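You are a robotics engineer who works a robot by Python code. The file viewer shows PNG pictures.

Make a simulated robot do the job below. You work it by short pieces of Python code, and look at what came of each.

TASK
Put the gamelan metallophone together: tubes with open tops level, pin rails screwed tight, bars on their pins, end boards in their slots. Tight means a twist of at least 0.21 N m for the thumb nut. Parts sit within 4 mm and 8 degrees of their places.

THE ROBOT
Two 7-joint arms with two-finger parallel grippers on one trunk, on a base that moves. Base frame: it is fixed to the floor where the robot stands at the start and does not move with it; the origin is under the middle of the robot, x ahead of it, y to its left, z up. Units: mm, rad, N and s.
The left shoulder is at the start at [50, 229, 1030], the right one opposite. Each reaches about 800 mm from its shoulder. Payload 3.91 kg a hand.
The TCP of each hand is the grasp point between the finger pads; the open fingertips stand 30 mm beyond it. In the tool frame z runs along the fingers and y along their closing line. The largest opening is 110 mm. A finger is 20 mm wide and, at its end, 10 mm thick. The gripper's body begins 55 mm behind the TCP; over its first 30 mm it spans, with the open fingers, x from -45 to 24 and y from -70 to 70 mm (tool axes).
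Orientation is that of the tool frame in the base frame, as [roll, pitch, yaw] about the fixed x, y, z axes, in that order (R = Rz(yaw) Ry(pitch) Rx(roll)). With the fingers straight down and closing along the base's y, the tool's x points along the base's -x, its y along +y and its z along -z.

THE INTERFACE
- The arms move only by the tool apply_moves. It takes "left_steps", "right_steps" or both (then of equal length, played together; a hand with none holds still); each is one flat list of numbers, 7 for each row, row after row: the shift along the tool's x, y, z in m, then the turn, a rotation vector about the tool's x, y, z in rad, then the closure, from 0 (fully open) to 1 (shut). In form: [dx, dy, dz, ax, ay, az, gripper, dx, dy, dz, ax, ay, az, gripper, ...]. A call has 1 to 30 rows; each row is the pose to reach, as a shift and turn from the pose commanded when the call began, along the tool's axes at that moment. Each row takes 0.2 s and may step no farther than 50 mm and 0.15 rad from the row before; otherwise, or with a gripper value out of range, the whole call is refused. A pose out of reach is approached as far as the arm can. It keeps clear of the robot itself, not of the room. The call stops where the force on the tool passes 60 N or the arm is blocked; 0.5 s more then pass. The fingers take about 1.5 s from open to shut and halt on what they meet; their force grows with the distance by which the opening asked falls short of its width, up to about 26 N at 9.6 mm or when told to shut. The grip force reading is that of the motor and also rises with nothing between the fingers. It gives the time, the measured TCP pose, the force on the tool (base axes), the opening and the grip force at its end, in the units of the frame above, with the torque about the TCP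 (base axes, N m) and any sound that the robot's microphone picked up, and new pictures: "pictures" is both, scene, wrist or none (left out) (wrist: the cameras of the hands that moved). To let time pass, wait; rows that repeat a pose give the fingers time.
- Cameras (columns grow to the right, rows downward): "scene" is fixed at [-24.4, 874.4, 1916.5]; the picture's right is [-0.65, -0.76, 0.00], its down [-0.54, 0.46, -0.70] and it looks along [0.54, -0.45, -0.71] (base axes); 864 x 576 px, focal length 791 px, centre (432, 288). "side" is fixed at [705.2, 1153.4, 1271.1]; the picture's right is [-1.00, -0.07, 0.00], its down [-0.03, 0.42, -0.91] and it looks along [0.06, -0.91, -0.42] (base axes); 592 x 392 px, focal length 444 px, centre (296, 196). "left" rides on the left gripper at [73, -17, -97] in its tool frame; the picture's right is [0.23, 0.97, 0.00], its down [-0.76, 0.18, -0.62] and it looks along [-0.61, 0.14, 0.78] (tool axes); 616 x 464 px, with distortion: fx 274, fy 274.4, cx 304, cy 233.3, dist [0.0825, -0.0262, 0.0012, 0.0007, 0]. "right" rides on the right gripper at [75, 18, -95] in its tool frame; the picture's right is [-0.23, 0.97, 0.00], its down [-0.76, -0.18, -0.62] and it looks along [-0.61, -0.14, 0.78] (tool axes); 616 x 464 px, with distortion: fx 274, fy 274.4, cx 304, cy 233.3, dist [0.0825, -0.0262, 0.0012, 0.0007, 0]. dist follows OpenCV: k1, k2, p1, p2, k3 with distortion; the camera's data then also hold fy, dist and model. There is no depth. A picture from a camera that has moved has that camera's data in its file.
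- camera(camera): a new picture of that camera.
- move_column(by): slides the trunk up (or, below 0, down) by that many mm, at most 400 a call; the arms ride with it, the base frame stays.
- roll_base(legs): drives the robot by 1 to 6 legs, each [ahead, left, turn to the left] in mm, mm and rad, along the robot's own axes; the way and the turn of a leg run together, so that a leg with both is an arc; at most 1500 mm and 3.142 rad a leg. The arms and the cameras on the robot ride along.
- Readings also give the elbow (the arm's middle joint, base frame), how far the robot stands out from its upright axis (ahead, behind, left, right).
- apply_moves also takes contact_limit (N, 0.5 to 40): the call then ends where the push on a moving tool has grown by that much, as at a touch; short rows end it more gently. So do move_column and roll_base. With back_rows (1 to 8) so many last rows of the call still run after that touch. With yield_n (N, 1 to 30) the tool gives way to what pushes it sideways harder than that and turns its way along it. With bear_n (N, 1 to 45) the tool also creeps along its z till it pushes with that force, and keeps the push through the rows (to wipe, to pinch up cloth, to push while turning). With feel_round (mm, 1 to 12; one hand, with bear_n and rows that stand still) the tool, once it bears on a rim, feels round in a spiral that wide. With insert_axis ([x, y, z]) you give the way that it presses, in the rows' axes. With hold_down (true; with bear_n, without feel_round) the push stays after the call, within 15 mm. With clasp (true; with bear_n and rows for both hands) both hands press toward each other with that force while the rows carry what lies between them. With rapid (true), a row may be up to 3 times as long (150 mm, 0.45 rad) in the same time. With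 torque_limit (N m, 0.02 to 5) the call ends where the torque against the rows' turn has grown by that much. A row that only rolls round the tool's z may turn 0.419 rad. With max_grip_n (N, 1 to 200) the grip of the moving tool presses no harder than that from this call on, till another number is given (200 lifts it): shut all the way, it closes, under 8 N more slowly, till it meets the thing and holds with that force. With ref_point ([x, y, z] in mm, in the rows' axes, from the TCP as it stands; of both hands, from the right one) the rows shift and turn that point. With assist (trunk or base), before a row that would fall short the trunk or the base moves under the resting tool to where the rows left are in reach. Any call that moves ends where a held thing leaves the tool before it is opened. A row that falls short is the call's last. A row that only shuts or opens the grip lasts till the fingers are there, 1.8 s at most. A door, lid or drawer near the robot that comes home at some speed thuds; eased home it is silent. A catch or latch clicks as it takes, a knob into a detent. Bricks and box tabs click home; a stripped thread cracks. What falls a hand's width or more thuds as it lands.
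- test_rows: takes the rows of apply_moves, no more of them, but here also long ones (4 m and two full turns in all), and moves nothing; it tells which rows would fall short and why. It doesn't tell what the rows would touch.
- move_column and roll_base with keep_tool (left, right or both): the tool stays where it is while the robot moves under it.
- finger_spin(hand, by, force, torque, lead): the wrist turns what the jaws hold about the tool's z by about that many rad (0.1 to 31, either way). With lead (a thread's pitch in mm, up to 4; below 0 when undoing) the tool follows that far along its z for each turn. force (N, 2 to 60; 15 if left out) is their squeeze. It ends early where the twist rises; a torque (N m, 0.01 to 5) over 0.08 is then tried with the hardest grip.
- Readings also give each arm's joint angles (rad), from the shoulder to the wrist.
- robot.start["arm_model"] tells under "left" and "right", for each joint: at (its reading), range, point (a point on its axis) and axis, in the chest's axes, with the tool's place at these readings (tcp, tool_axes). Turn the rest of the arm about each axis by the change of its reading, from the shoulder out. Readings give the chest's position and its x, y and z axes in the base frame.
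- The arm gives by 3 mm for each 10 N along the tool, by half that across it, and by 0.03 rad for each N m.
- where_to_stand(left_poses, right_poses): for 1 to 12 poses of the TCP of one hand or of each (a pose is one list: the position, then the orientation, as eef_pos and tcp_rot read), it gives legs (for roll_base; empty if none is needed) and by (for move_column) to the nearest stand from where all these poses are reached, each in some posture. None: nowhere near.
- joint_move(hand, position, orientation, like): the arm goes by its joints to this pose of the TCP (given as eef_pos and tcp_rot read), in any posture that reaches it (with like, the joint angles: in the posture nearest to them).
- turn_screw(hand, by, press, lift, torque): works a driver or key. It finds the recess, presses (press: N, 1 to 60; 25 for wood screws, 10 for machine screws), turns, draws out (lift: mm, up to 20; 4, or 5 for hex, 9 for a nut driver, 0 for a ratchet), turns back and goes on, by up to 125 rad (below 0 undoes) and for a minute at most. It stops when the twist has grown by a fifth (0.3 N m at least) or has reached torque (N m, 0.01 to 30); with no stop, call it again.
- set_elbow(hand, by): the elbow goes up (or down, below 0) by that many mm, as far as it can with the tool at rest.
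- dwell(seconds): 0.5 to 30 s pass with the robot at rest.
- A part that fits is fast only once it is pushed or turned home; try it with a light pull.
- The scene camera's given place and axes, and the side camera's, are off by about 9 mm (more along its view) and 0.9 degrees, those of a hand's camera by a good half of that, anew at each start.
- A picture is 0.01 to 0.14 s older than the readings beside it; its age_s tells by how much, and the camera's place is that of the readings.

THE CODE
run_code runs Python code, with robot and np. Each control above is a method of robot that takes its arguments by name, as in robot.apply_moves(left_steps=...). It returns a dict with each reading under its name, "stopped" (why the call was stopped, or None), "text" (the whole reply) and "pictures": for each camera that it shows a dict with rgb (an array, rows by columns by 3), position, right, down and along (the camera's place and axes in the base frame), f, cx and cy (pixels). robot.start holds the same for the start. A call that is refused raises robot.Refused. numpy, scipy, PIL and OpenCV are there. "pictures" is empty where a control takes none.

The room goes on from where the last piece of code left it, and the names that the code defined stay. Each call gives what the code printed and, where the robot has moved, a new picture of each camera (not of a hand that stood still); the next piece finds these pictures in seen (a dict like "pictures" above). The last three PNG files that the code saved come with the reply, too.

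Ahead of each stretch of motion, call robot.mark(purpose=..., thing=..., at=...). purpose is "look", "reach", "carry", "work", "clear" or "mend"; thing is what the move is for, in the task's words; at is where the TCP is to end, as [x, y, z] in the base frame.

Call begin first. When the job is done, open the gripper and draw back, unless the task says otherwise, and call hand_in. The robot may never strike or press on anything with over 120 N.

Request:
begin()

```text
The code runs in /workdir/runs/start0.
time_s: 0.0
left_eef_pos: [399.3, 266.7, 1099.8]
left_tcp_rot: [3.141, -0.001, 3.142]
left_ft_force: [0.7, -0.7, 0.0]
left_torque: [0.01, 0.01, -0.02]
left_opening: 109.9
left_gripper_force: 0.1
left_joint angles: [2.215, 0.909, -1.578, 1.679, -1.091, 2.011, -2.264]
left_elbow: [216.2, 459.9, 1153.0]
right_eef_pos: [396.6, -127.4, 1051.1]
right_tcp_rot: [-3.141, -0.001, -3.14]
right_ft_force: [0.9, -0.1, -0.3]
right_torque: [0.04, 0.02, 0.03]
right_opening: 109.6
right_gripper_force: 0.1
right_joint angles: [1.834, 0.578, -1.206, 1.768, -1.225, 2.011, -1.833]
right_elbow: [311.3, -381.2, 1106.5]
trunk travel left (down, up): [-250.0, 253.0]
robot x, y, heading: [-1.4, -3.0, -0.001]
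stands out: [448.0, 295.0, 524.0, 451.0]
chest position: [0.9, 0.5, 1030.1]
chest axes: [[1.0, 0.0, 0.0], [0.0, 1.0, 0.0], [0.0, 0.0, 1.0]]
at 0 s; pictures: scene, right, left, side
```

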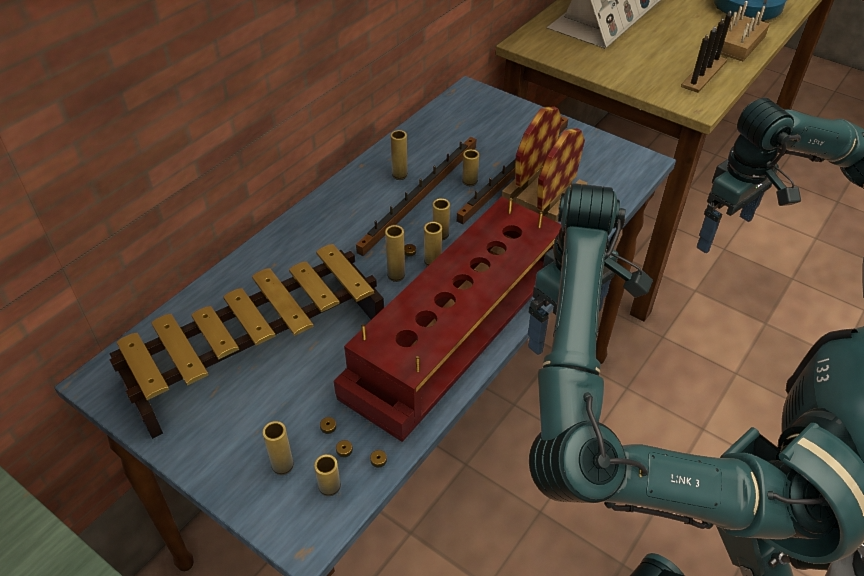

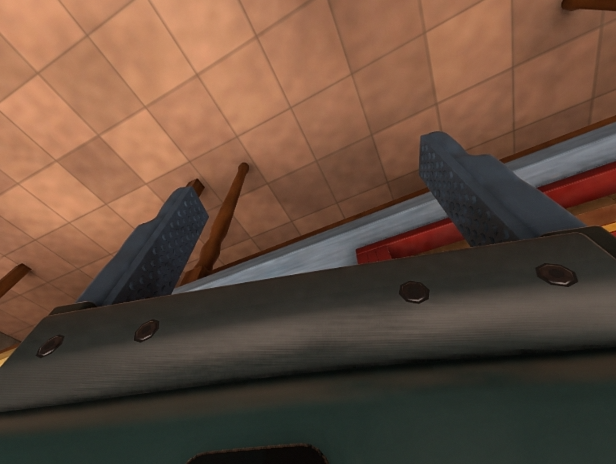

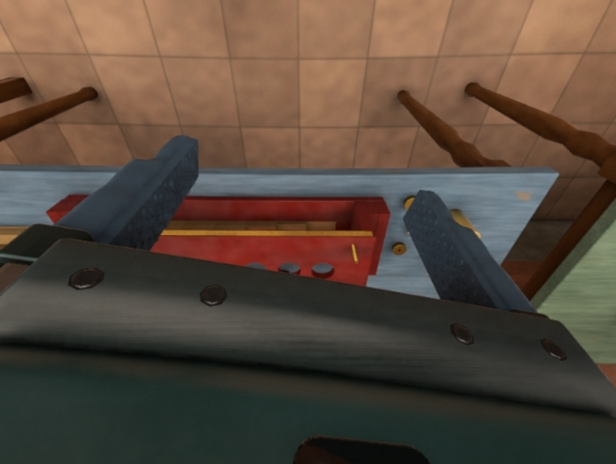

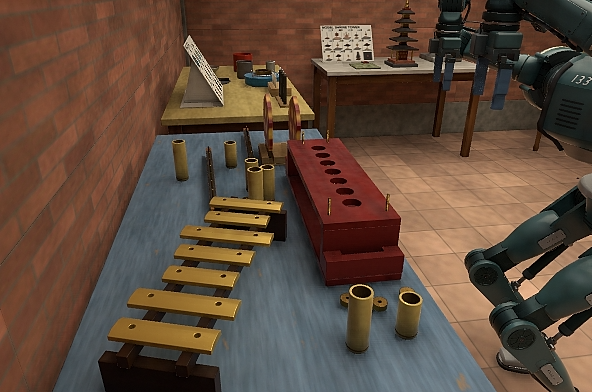

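```python
import numpy as np, cv2, os, json
from PIL import Image
print(os.getcwd(), os.listdir('.'))
S=robot.start
print(S.keys())
for k,v in S['pictures'].items():
    print(k,{a:(b if a!='rgb' else b.shape) for a,b in v.items()})
print(S['arm_model'])
def crop(pic,x0,y0,x1,y1,s,name,interp=cv2.INTER_CUBIC):
    im=pic['rgb'] if isinstance(pic,dict) else pic
    c=im[y0:y1,x0:x1]
    c=cv2.resize(c,None,fx=s,fy=s,interpolation=interp)
    Image.fromarray(c).save(name)
sc=S['pictures']['scene']
crop(sc,320,80,620,300,4,'a.png')
crop(sc,90,220,450,520,3,'b.png')
crop(S['pictures']['side'],90,80,450,392,3,'c.png')
```

```text
/workdir/runs/start0 ['now.json', '.link', '.new', '.mark', '.shown', 'printed.txt', 'pics']
dict_keys(['stopped', 'text', 'time_s', 'left_eef_pos', 'left_tcp_rot', 'left_ft_force', 'left_torque', 'left_opening', 'left_gripper_force', 'left_joint angles', 'left_elbow', 'right_eef_pos', 'right_tcp_rot', 'right_ft_force', 'right_torque', 'right_opening', 'right_gripper_force', 'right_joint angles', 'right_elbow', 'trunk travel left (down, up)', 'robot x, y, heading', 'stands out', 'chest position', 'chest axes', 'pictures', 'arm_model'])
scene {'position': array([ -24.4,  874.4, 1916.5]), 'right': array([-0.6453, -0.7639,  0.    ]), 'down': array([-0.5447,  0.4601, -0.7012]), 'along': array([ 0.5357, -0.4524, -0.713 ]), 'f': 791.3, 'cx': 432.0, 'cy': 288.0, 'age_s': 0.105, 'rgb': (576, 864, 3)}
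right {'position': array([ 320.2, -108.8, 1147.3]), 'right': array([ 2.282e-01,  9.736e-01, -2.000e-04]), 'down': array([ 0.7618, -0.1785,  0.6228]), 'along': array([ 0.6063, -0.1423, -0.7824]), 'f': 274.0, 'cx': 304.0, 'cy': 233.3, 'fy': 274.4, 'dist': array([ 0.0825, -0.0262,  0.0012,  0.0007,  0.    ]), 'model': 'radial', 'age_s': 0.109, 'rgb': (464, 616, 3)}
left {'position': array([ 327.2,  249.2, 1195.6]), 'right': array([-2.295e-01,  9.733e-01, -2.000e-04]), 'down': array([0.7606, 0.1795, 0.6238]), 'along': array([ 0.6072,  0.143 , -0.7816]), 'f': 274.0, 'cx': 304.0, 'cy': 233.3, 'fy': 274.4, 'dist': array([ 0.0825, -0.0262,  0.0012,  0.0007,  0.    ]), 'model': 'radial', 'age_s': 0.117, 'rgb': (464, 616, 3)}
side {'position': array([ 705.2, 1153.4, 1271.1]), 'right': array([-0.9975, -0.0705,  0.    ]), 'down': array([-0.0296,  0.4193, -0.9074]), 'along': array([ 0.064 , -0.9051, -0.4203]), 'f': 444.0, 'cx': 296.0, 'cy': 196.0, 'age_s': 0.129, 'rgb': (392, 592, 3)}
{'left': {'at': [2.21552, 0.90914, -1.5783, 1.67831, -1.09101, 2.00992, -2.26404], 'range': [[-1.15192, 2.96706], [-0.40143, 2.56563], [-2.56563, 2.56563], [0.03491, 2.51327], [-2.86234, 2.86234], [-2.00713, 2.00713], [-3.00197, 3.00197]], 'point': [[50.0, 164.6, 0.0], [50.0, 229.0, 0.0], [95.7, 302.4, 34.3], [215.0, 461.3, 123.8], [281.6, 408.9, 173.0], [399.7, 267.0, 259.9], [399.7, 266.9, 204.9]], 'axis': [[0.0, -1.0, 0.0], [-0.6009, 0.0, 0.7993], [-0.4911, -0.7889, -0.3692], [0.5961, 0.0046, -0.8029], [-0.5787, 0.6956, -0.4257], [0.7688, 0.6395, -0.0003], [-0.0001, 0.0006, 1.0]], 'slides': [False, False, False, False, False, False, False], 'tcp': [399.7, 266.8, 69.9], 'tool_axes': [[-1.0, -0.0005, -0.0001], [-0.0005, 1.0, -0.0006], [0.0001, -0.0006, -1.0]]}, 'right': {'at': [1.83382, 0.5777, -1.20602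, 1.76767, -1.2247, 2.00992, -1.83225], 'range': [[-1.15192, 2.96706], [-0.40143, 2.56563], [-2.56563, 2.56563], [0.03491, 2.51327], [-2.86234, 2.86234], [-2.00713, 2.00713], [-3.00197, 3.00197]], 'point': [[50.0, -164.6, 0.0], [50.0, -229.0, 0.0], [125.2, -279.8, 20.3], [308.8, -382.6, 77.1], [348.6, -306.4, 124.0], [396.3, -128.0, 210.8], [396.3, -128.0, 155.8]], 'axis': [[0.0, -1.0, 0.0], [0.2601, 0.0, -0.9656], [0.8089, -0.5461, 0.2179], [-0.4311, -0.2988, 0.8514], [0.2339, 0.8743, 0.4253], [-0.966, 0.2584, 0.0], [0.0, 0.0001, -1.0]], 'slides': [False, False, False, False, False, False, False], 'tcp': [396.3, -128.0, 20.8], 'tool_axes': [[-1.0, -0.0001, 0.0], [-0.0001, 1.0, 0.0001], [0.0, 0.0001, -1.0]]}}
at 0 s; pictures: a.png, b.png, c.png
```

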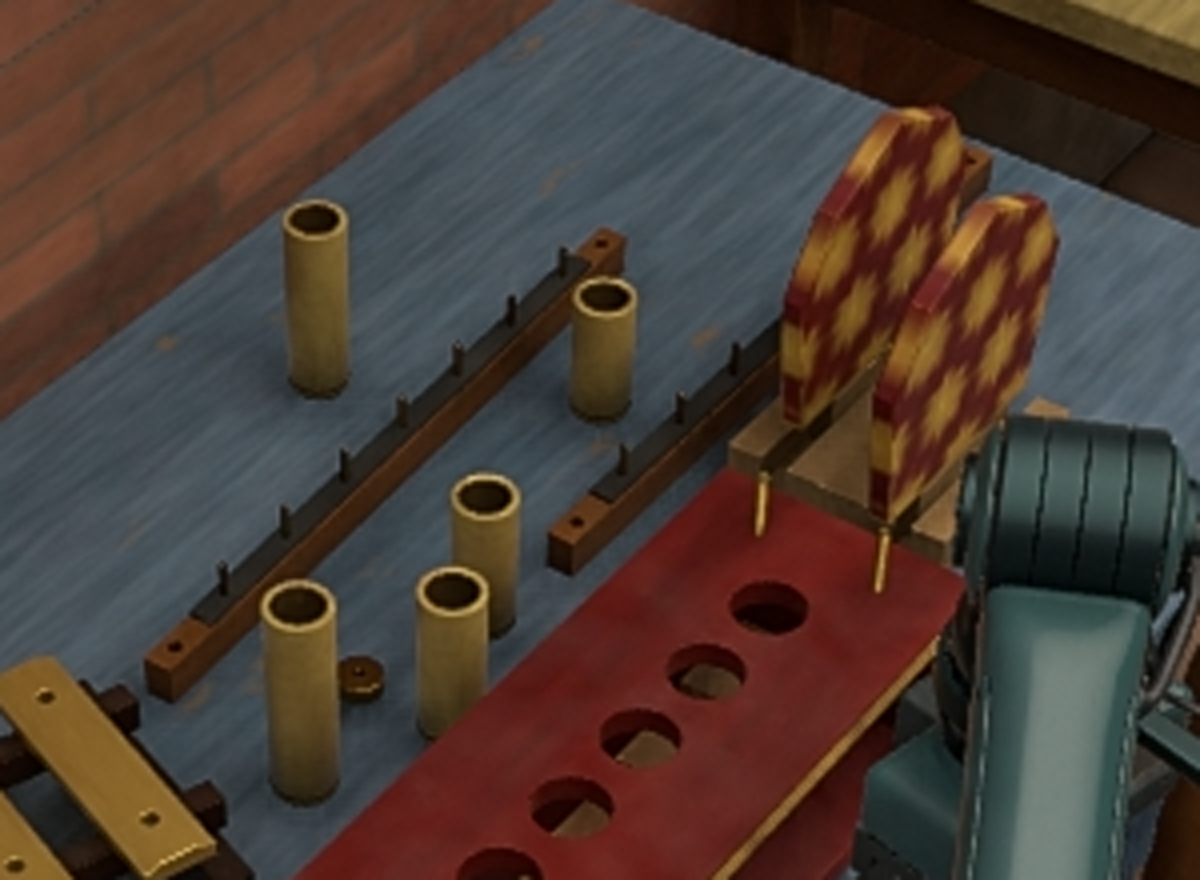

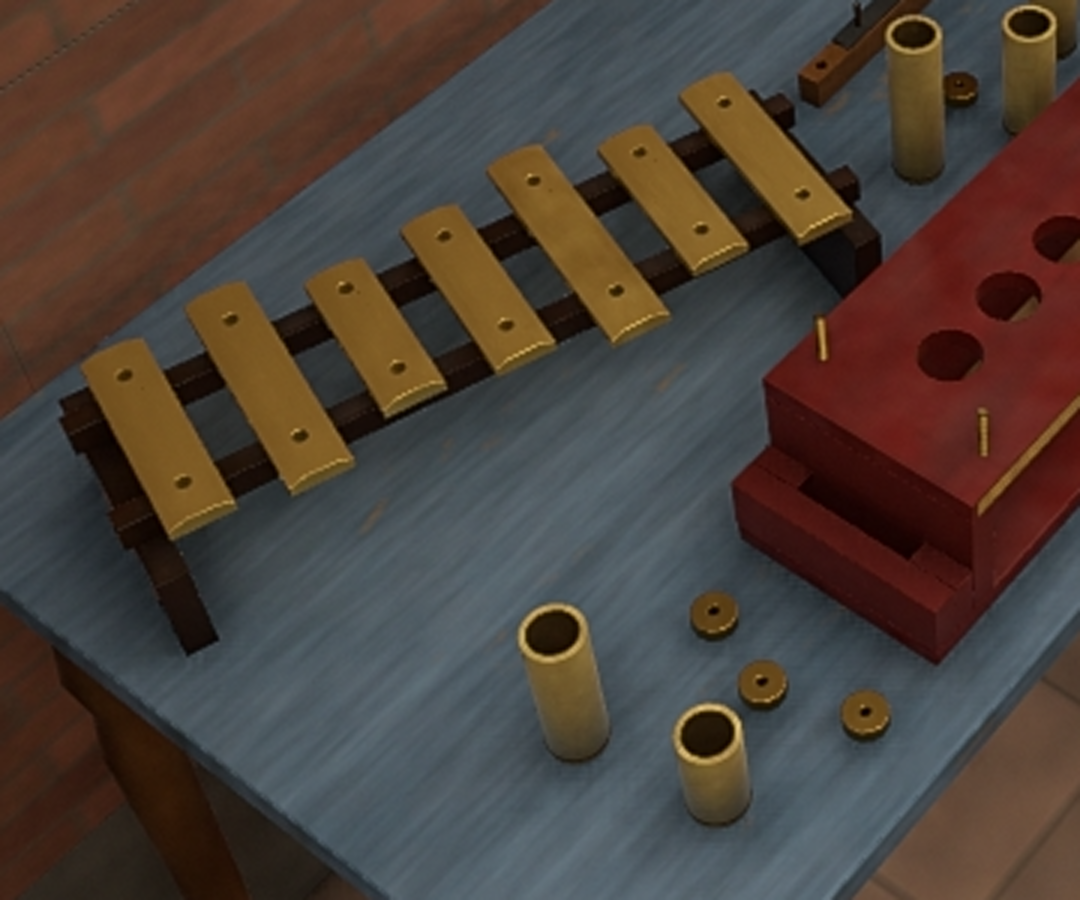

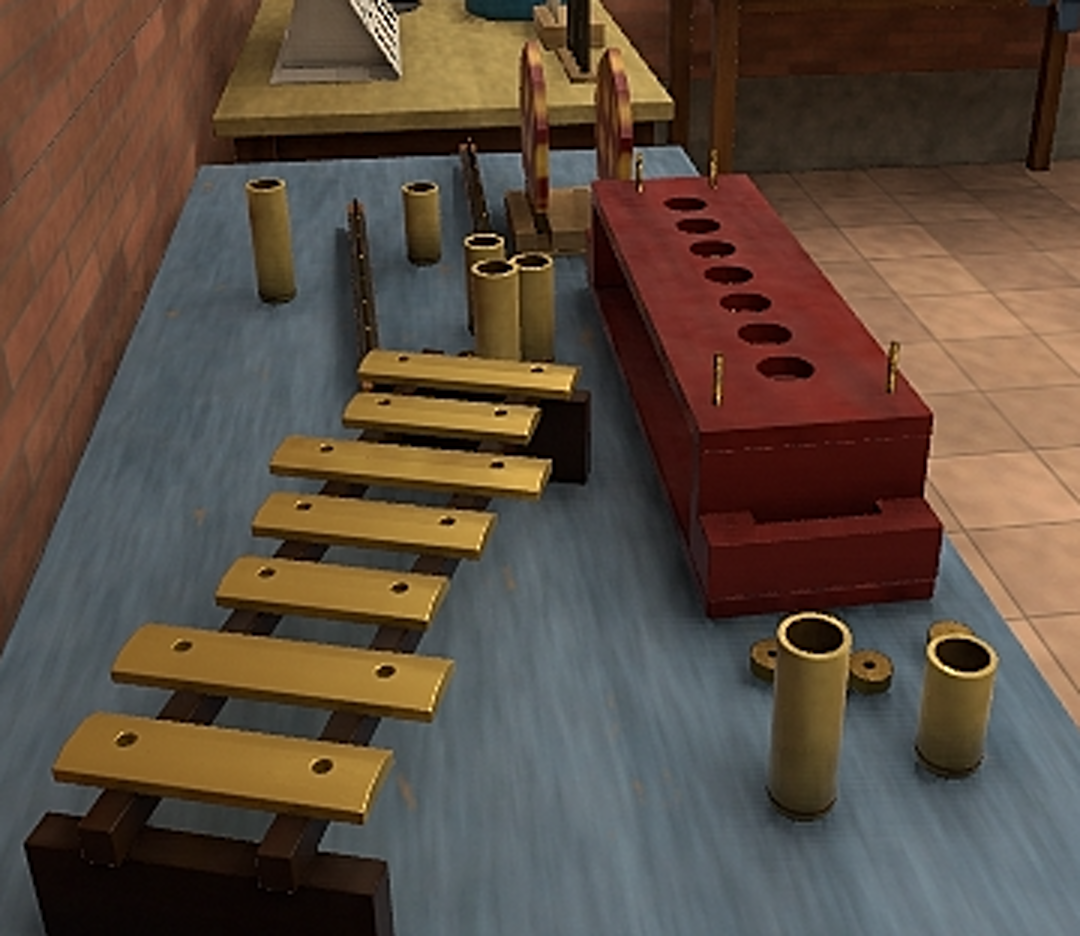

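```python
from scipy.spatial.transform import Rotation as Rot
from scipy.optimize import least_squares
np.set_printoptions(precision=2,suppress=True,linewidth=160)
def camR(p): 
    R=np.array([p['right'],p['down'],p['along']],float)
    u,s,vt=np.linalg.svd(R); return u@vt
def proj(p,X):
    X=np.atleast_2d(np.array(X,float)); c=(X-p['position'])@camR(p).T
    x=c[:,0]/c[:,2]; y=c[:,1]/c[:,2]
    if 'dist' in p:
        k1,k2,p1,p2,k3=p['dist']; r2=x*x+y*y; rad=1+k1*r2+k2*r2*r2+k3*r2**3
        x,y=x*rad+2*p1*x*y+p2*(r2+2*x*x), y*rad+p1*(r2+2*y*y)+2*p2*x*y
    return np.c_[p['f']*x+p['cx'],p.get('fy',p['f'])*y+p['cy']]
def ray(p,uv):
    uv=np.atleast_2d(np.array(uv,float))
    xd=(uv[:,0]-p['cx'])/p['f']; yd=(uv[:,1]-p['cy'])/p.get('fy',p['f'])
    x,y=xd.copy(),yd.copy()
    if 'dist' in p:
        k1,k2,p1,p2,k3=p['dist']
        for i in range(30):
            r2=x*x+y*y; rad=1+k1*r2+k2*r2*r2
            x=(xd-2*p1*x*y-p2*(r2+2*x*x))/rad; y=(yd-p1*(r2+2*y*y)-2*p2*x*y)/rad
    d=np.c_[x,y,np.ones_like(x)]@camR(p)
    return d/np.linalg.norm(d,axis=1)[:,None]
def onz(p,uv,z):
    d=ray(p,uv); t=(z-p['position'][2])/d[:,2]
    return (p['position']+d*t[:,None]).squeeze()
def tri(obs):
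    A=np.zeros((3,3));b=np.zeros(3)
    for p,uv in obs:
        d=ray(p,uv)[0]; M=np.eye(3)-np.outer(d,d); A+=M; b+=M@p['position']
    X=np.linalg.solve(A,b)
    return X,[np.round(proj(p,X)[0]-uv,1) for p,uv in obs]
def gcrop(pic,x0,y0,x1,y1,s,name,step=10,pts=None,gain=1.0,lines=None):
    im=pic['rgb'] if isinstance(pic,dict) else pic
    c=im[y0:y1,x0:x1]
    c=cv2.resize(c,None,fx=s,fy=s,interpolation=cv2.INTER_CUBIC)
    if gain!=1: c=np.clip(255*(c/255.)**(1/gain),0,255).astype(np.uint8)
    c=np.ascontiguousarray(c)
    T=lambda u,v:(int(round((u-x0+.5)*s-.5)),int(round((v-y0+.5)*s-.5)))
    if step:
      for u in range((x0//step+1)*step,x1,step):
        a=T(u,y0)[0]; cv2.line(c,(a,0),(a,8),(255,255,255),1); cv2.putText(c,str(u),(a-12,20),0,.38,(255,255,255),1)
        for v in range((y0//step+1)*step,y1,step):
            cv2.circle(c,T(u,v),1,(0,255,255),-1)
      for v in range((y0//step+1)*step,y1,step):
        a=T(x0,v)[1]; cv2.line(c,(0,a),(8,a),(255,255,255),1); cv2.putText(c,str(v),(10,a+4),0,.38,(255,255,255),1)
    if pts is not None:
        for u,v in np.atleast_2d(pts):
            if np.isfinite(u) and abs(u)<5000 and abs(v)<5000: cv2.drawMarker(c,T(u,v),(0,255,0),cv2.MARKER_CROSS,9,1)
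    if lines is not None:
        for L in lines:
            q=np.array([T(u,v) for u,v in L],np.int32); cv2.polylines(c,[q],False,(0,255,0),1)
    Image.fromarray(c).save(name)
sc0=S['pictures']['scene']; sd0=S['pictures']['side']
gcrop(sc0,310,290,460,470,6,'a.png',gain=1.4)
gcrop(sd0,300,180,440,370,6,'b.png',gain=1.4)
gcrop(sc0,430,180,580,330,7,'c.png',gain=1.4)
```

```text
at 0 s; pictures: a.png, b.png, c.png
```

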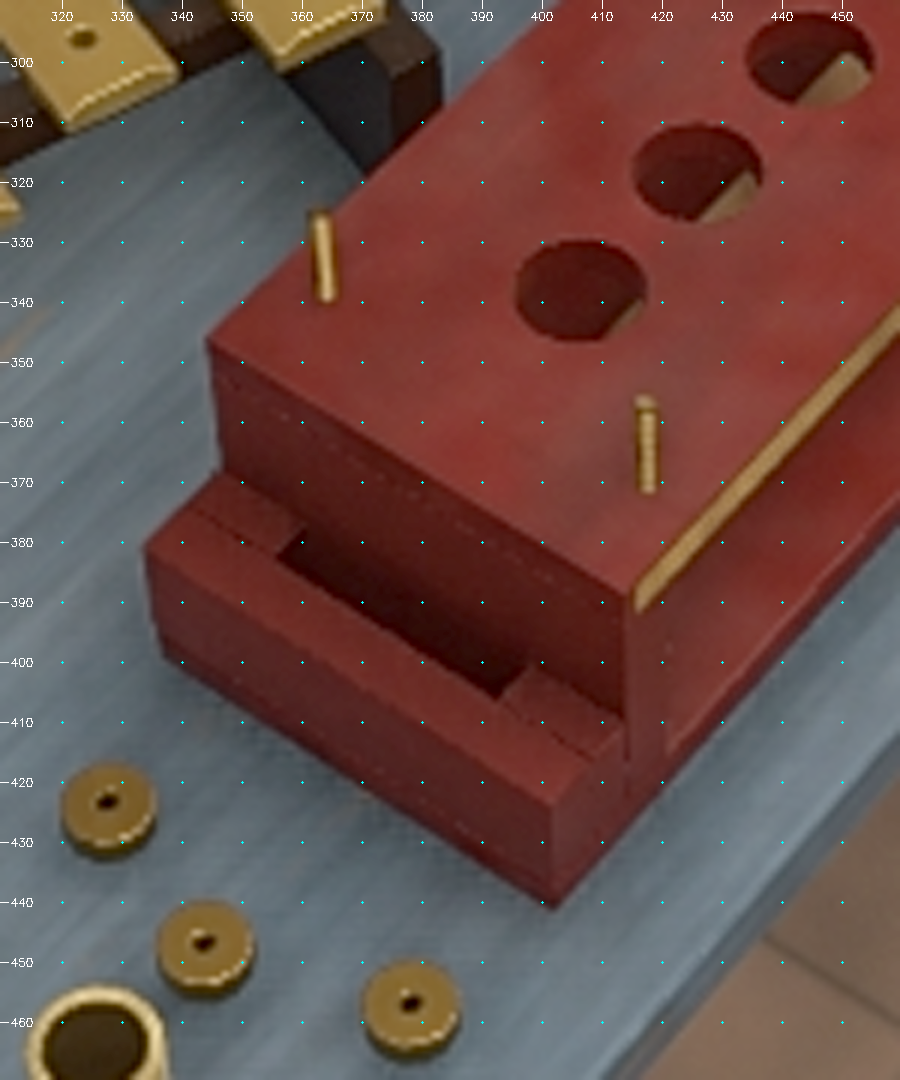

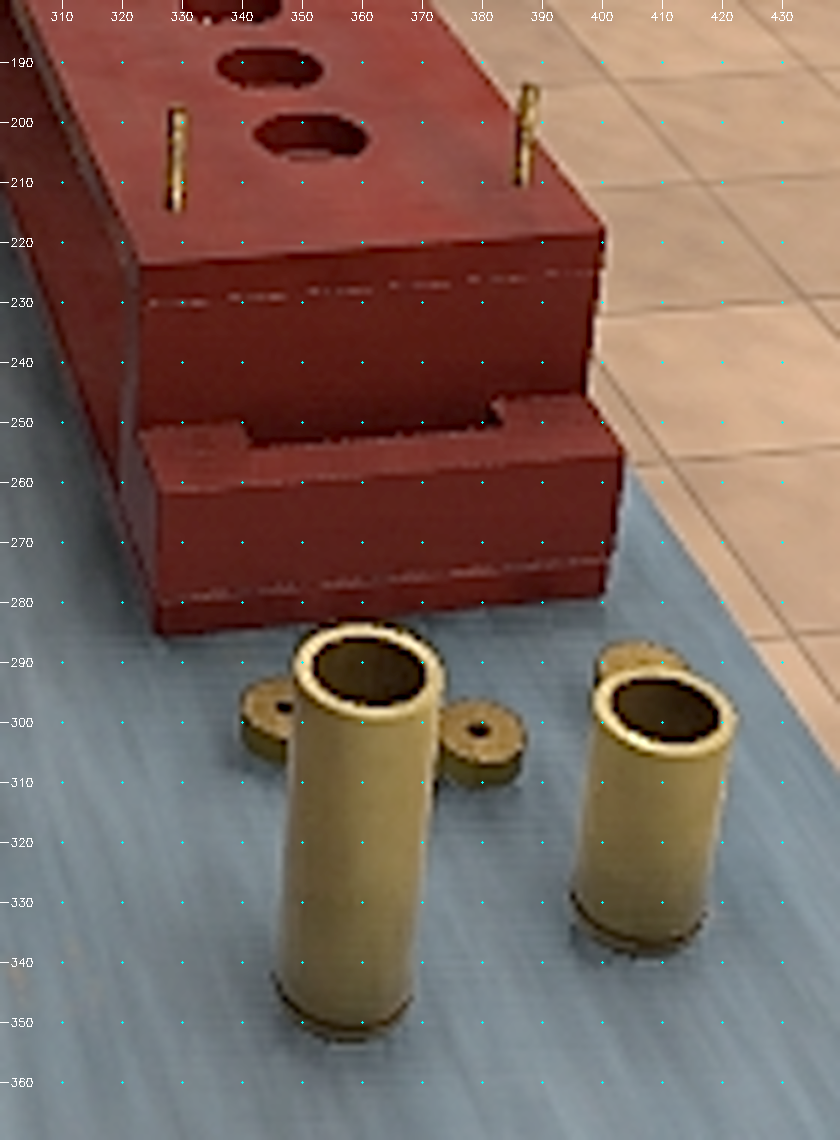

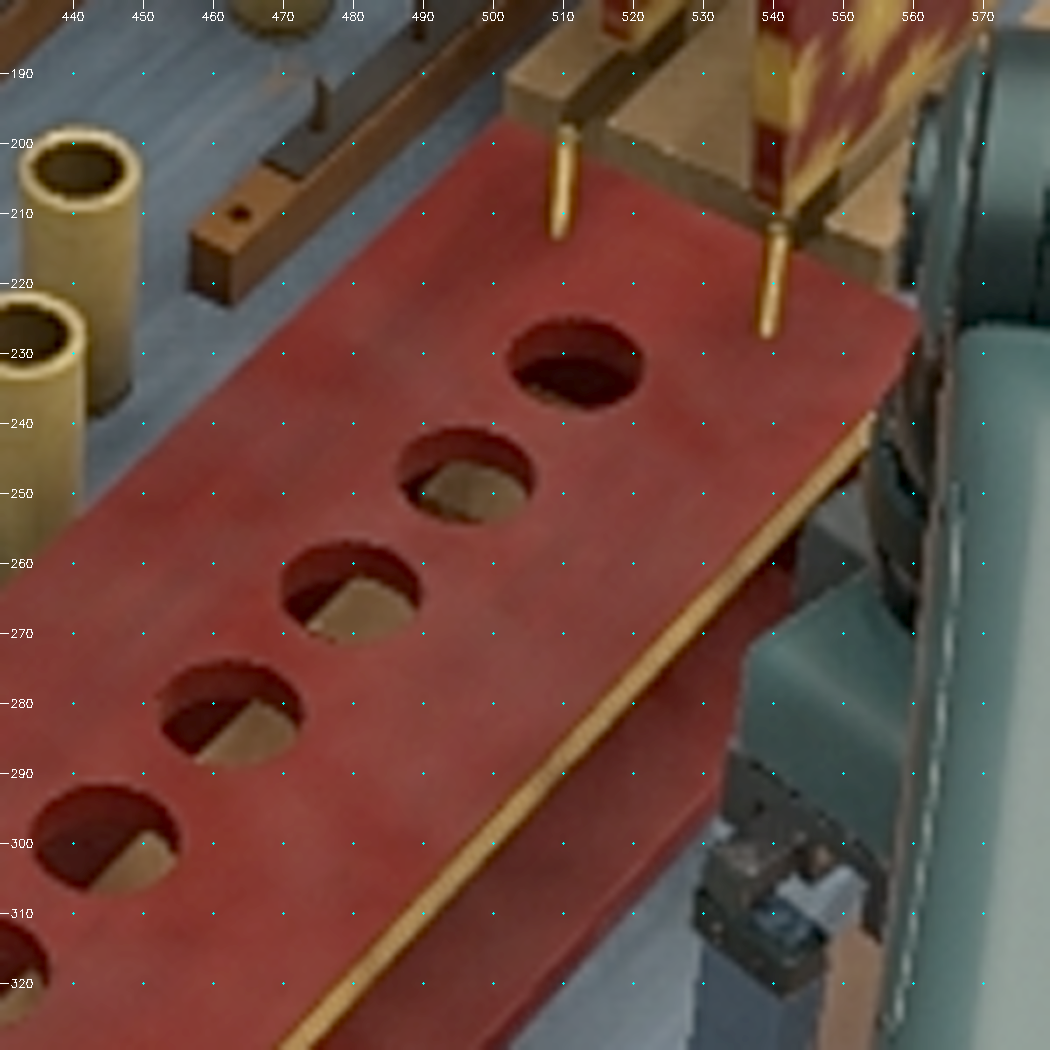

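```python
def snap(name,n=4):
    ps=[robot.camera(camera=name)['pictures'][name] for i in range(n)]
    p=dict(ps[-1]); p['rgb']=np.mean([q['rgb'].astype(float) for q in ps],axis=0).round().astype(np.uint8)
    p['_sd']=np.std([q['rgb'].astype(float) for q in ps],axis=0).mean()
    return p
sc0=snap('scene',6); sd0=snap('side',6); L0=snap('left',4); R0=snap('right',4)
print(sc0['_sd'],sd0['_sd'],L0['_sd'],R0['_sd'])
gcrop(sd0,230,85,380,215,8,'a.png',gain=1.4)
gcrop(sd0,160,125,300,260,8,'b.png',gain=1.4)
gcrop(sc0,345,120,495,290,7,'c.png',gain=1.4)
```

```text
0.6621137759237923 0.6565625704253544 6.386498718193491 1.49291656494542
at 0 s; pictures: a.png, b.png, c.png
```

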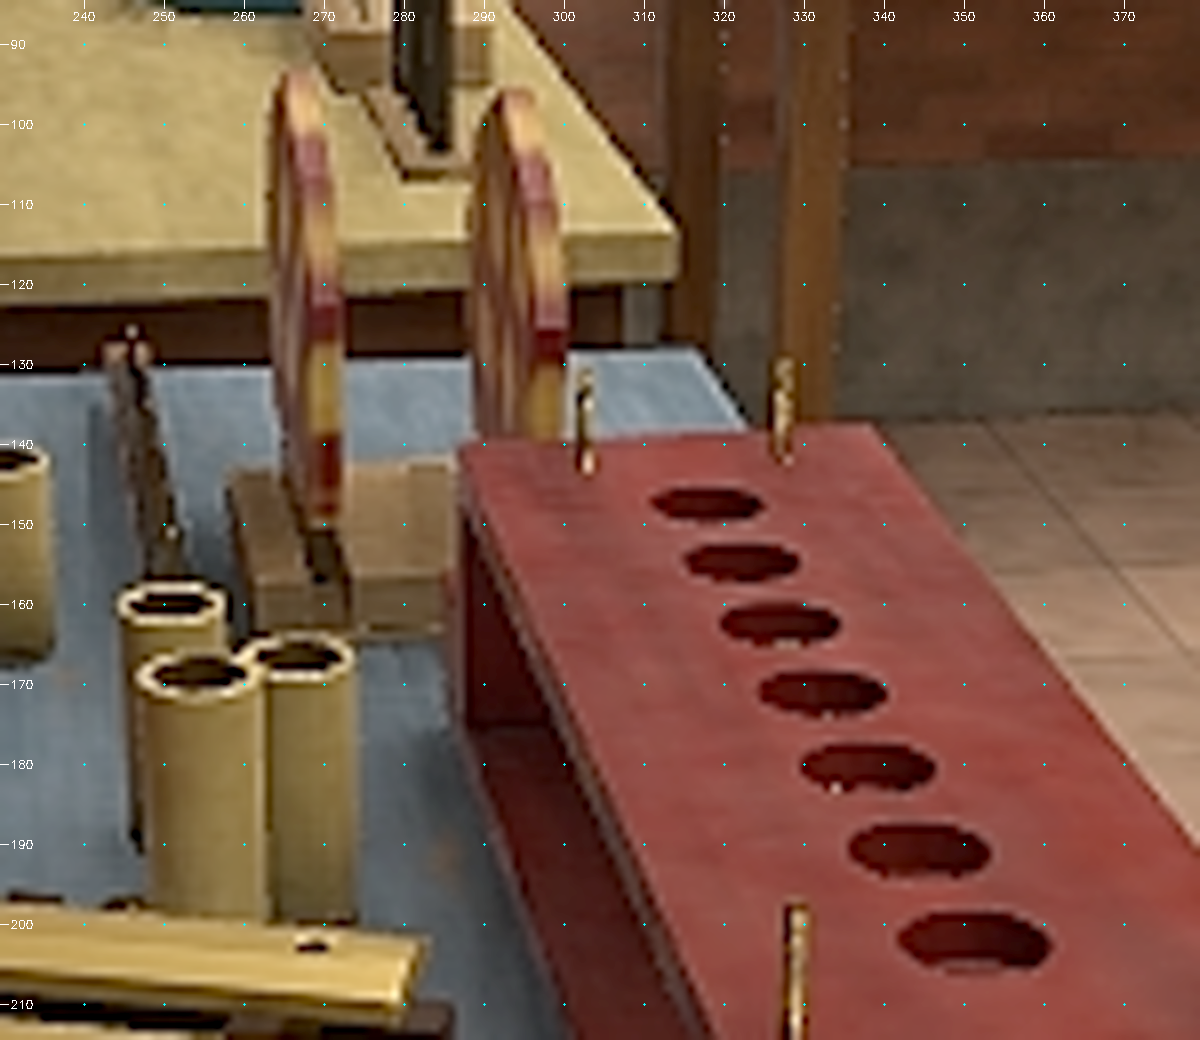

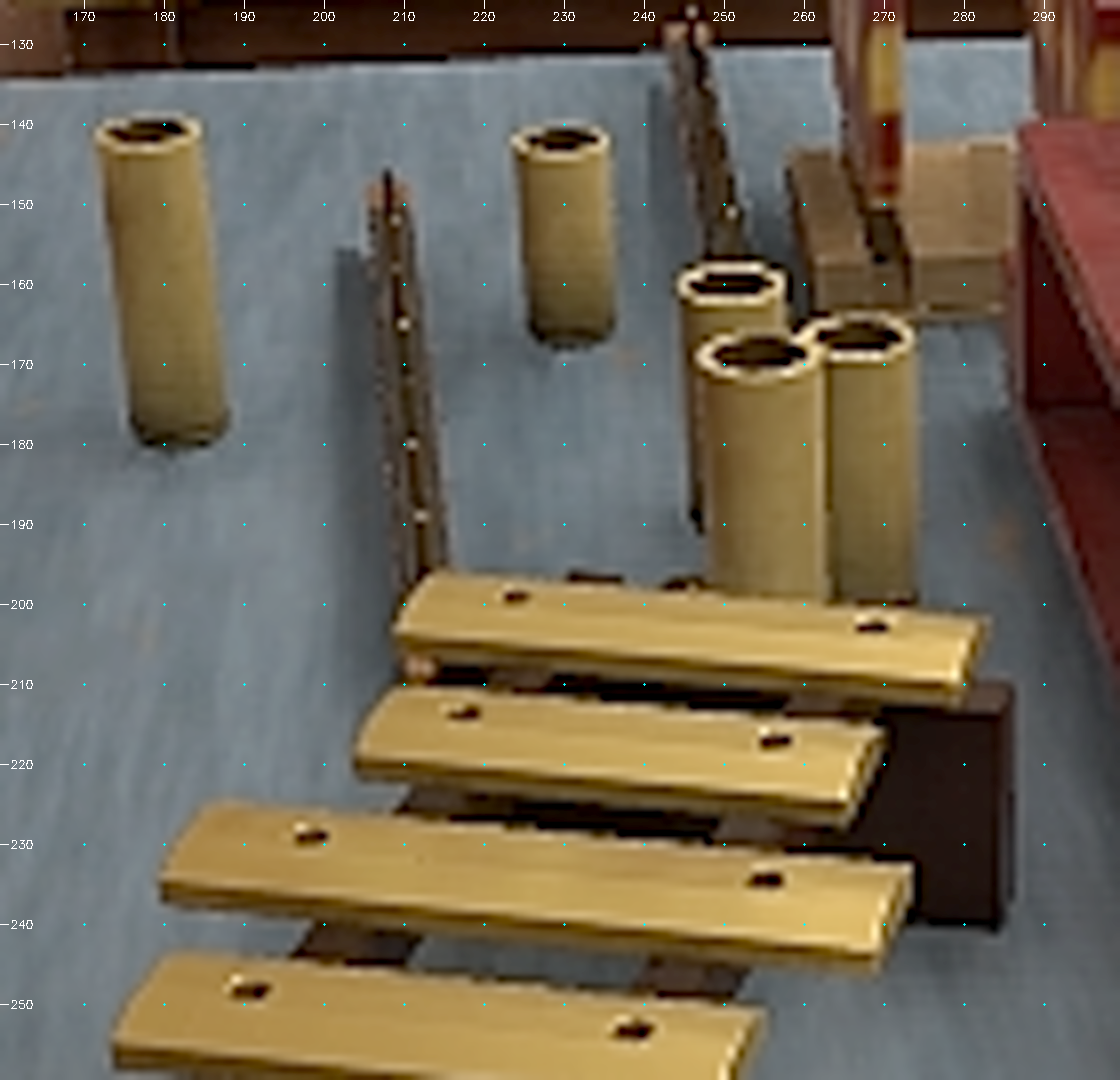

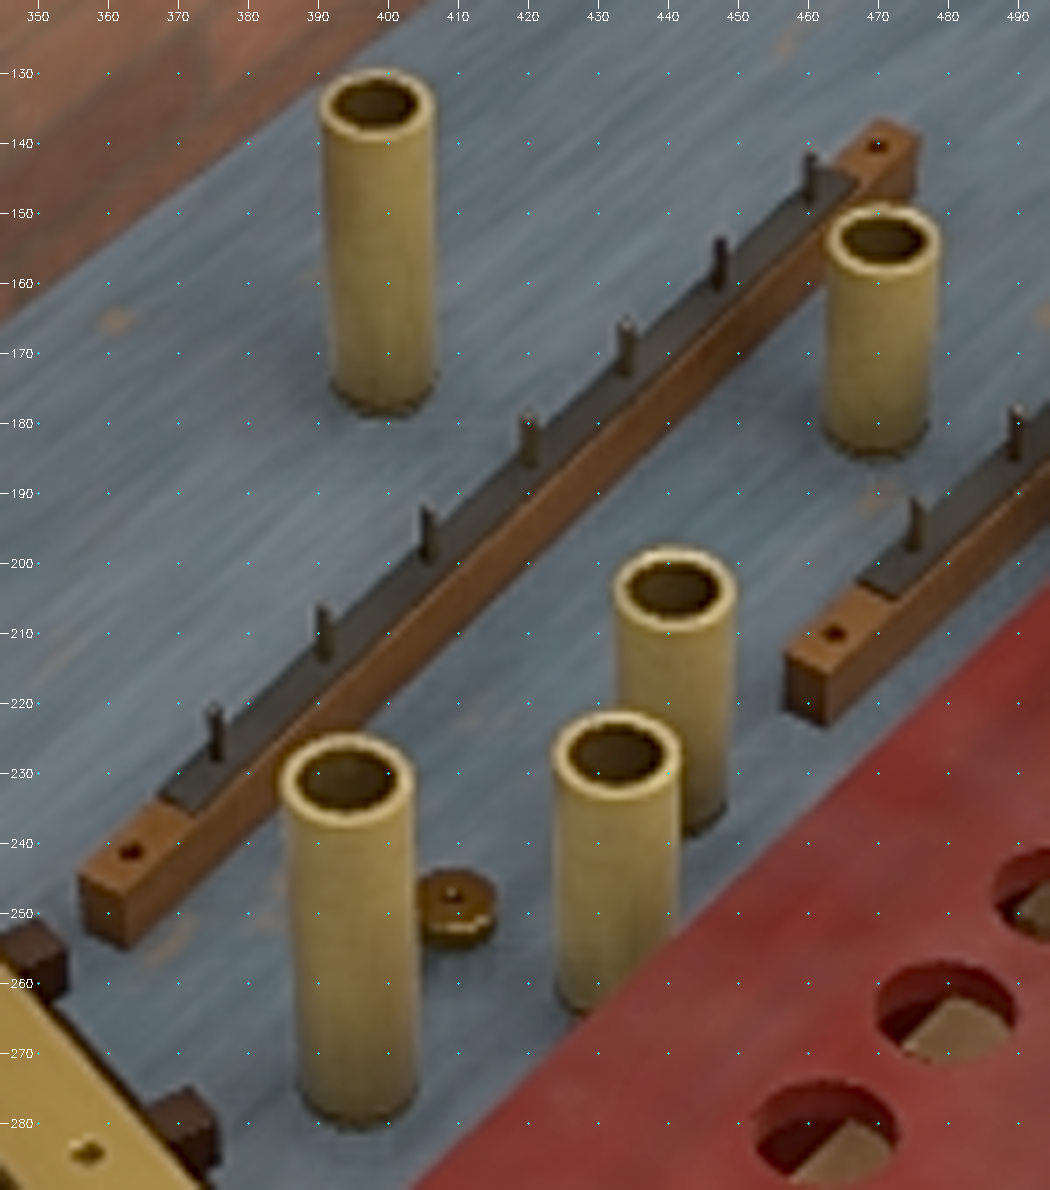

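```python
gcrop(sc0,100,235,390,440,4,'a.png',gain=1.3)
gcrop(sd0,95,190,295,392,5,'b.png',gain=1.3)
gcrop(sc0,490,95,610,215,8,'c.png',gain=1.4)
```

```text
at 0 s; pictures: a.png, b.png, c.png
```

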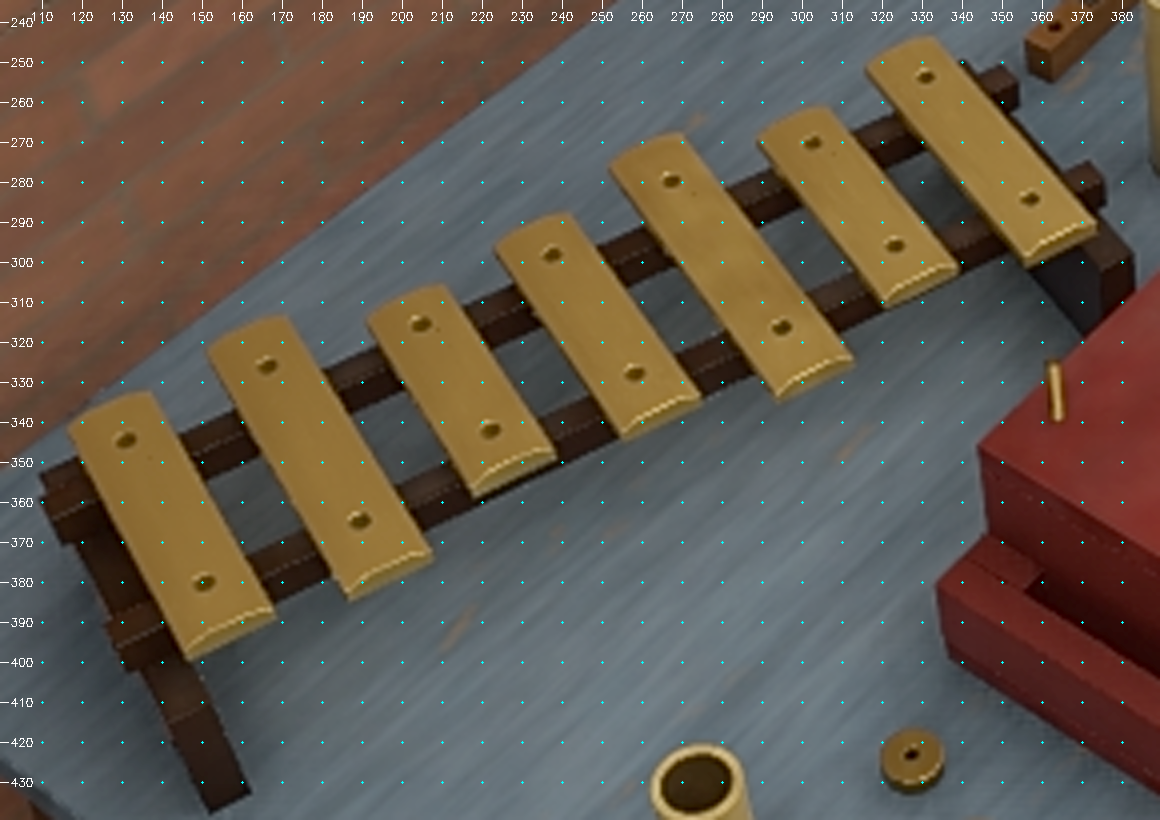

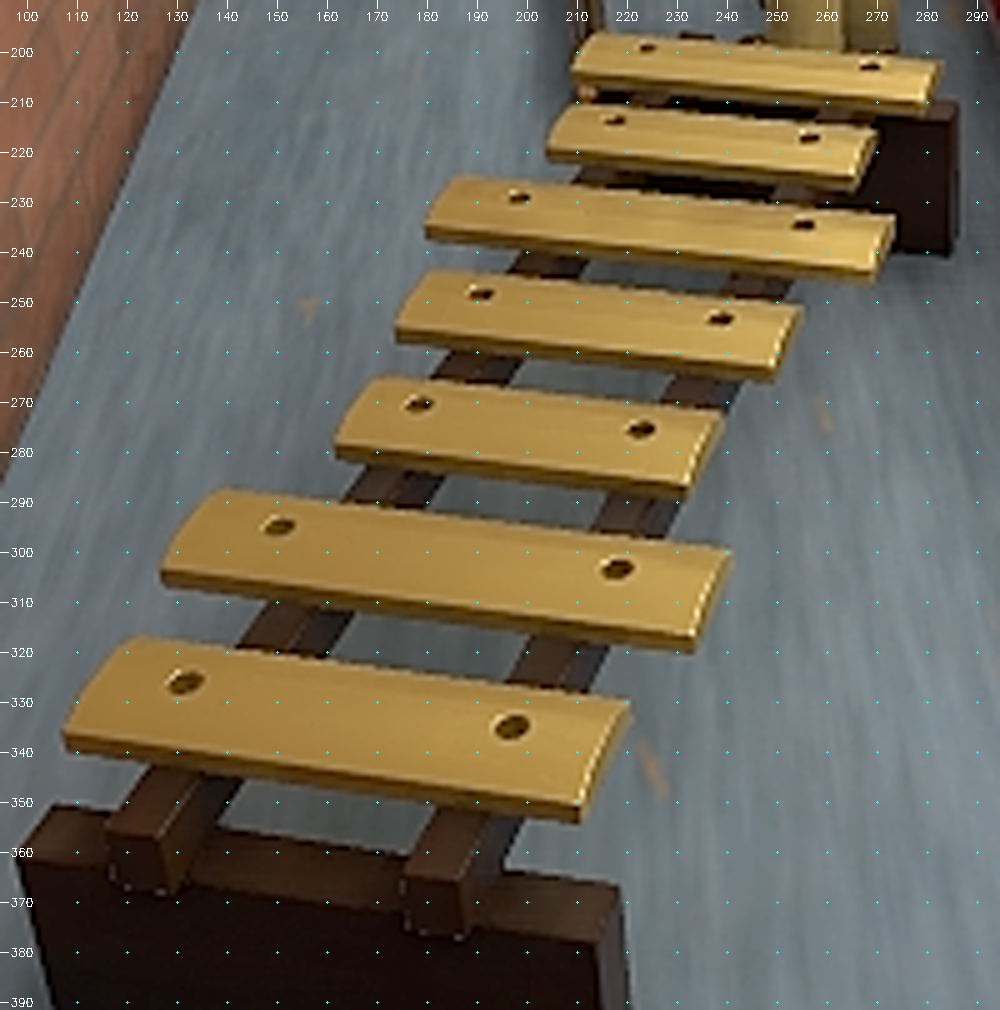

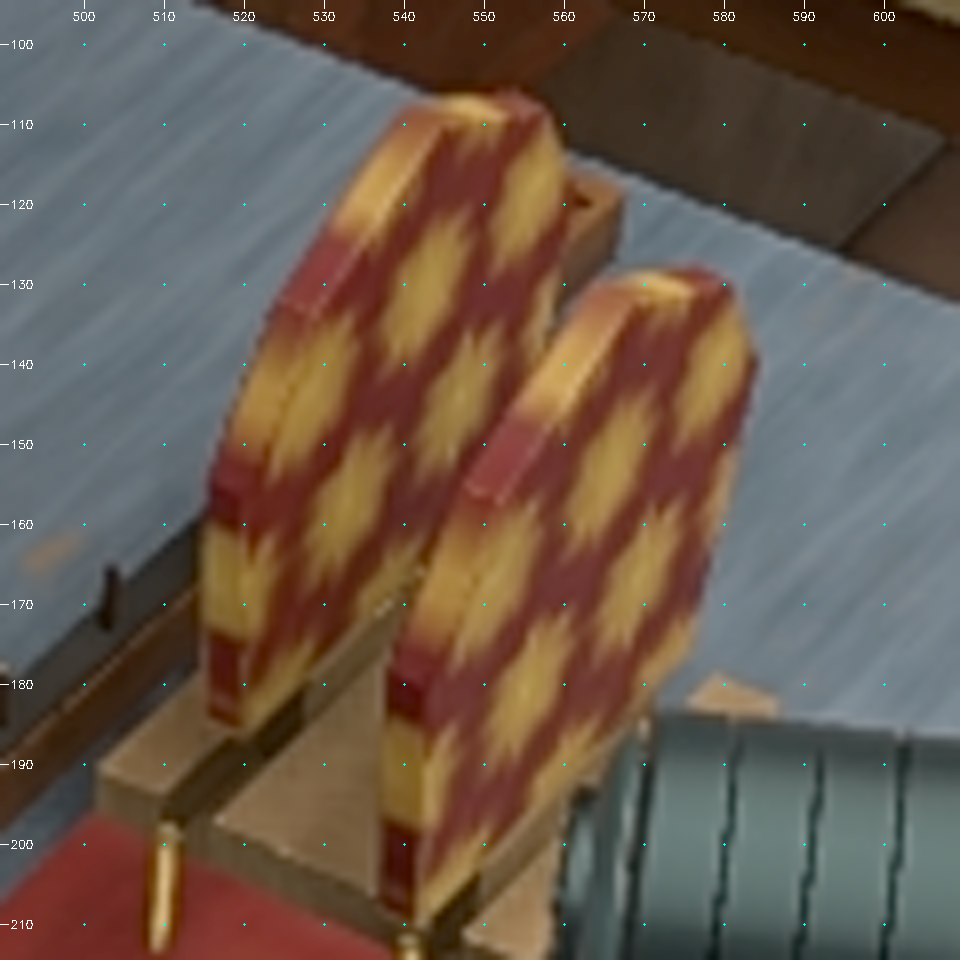

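```python
gcrop(L0,160,150,560,300,3,'a.png',gain=1.3,step=20)
def tipsof(pos,rot,op):
    R=Rot.from_euler('xyz',rot).as_matrix()
    return np.array([np.array(pos)+R@np.array([sx*10,sy*(op/2+k),30]) for sy in(-1,1) for sx in (-1,1) for k in (0,10)])
tl=tipsof(S['left_eef_pos'],S['left_tcp_rot'],110); tr=tipsof(S['right_eef_pos'],S['right_tcp_rot'],110)
gcrop(sc0,500,150,800,380,4,'b.png',gain=1.4,pts=proj(sc0,np.r_[tl,tr]))
gcrop(sd0,415,10,535,125,8,'c.png',gain=1.6,pts=proj(sd0,np.r_[tl,tr]))
```

```text
at 0 s; pictures: a.png, b.png, c.png
```

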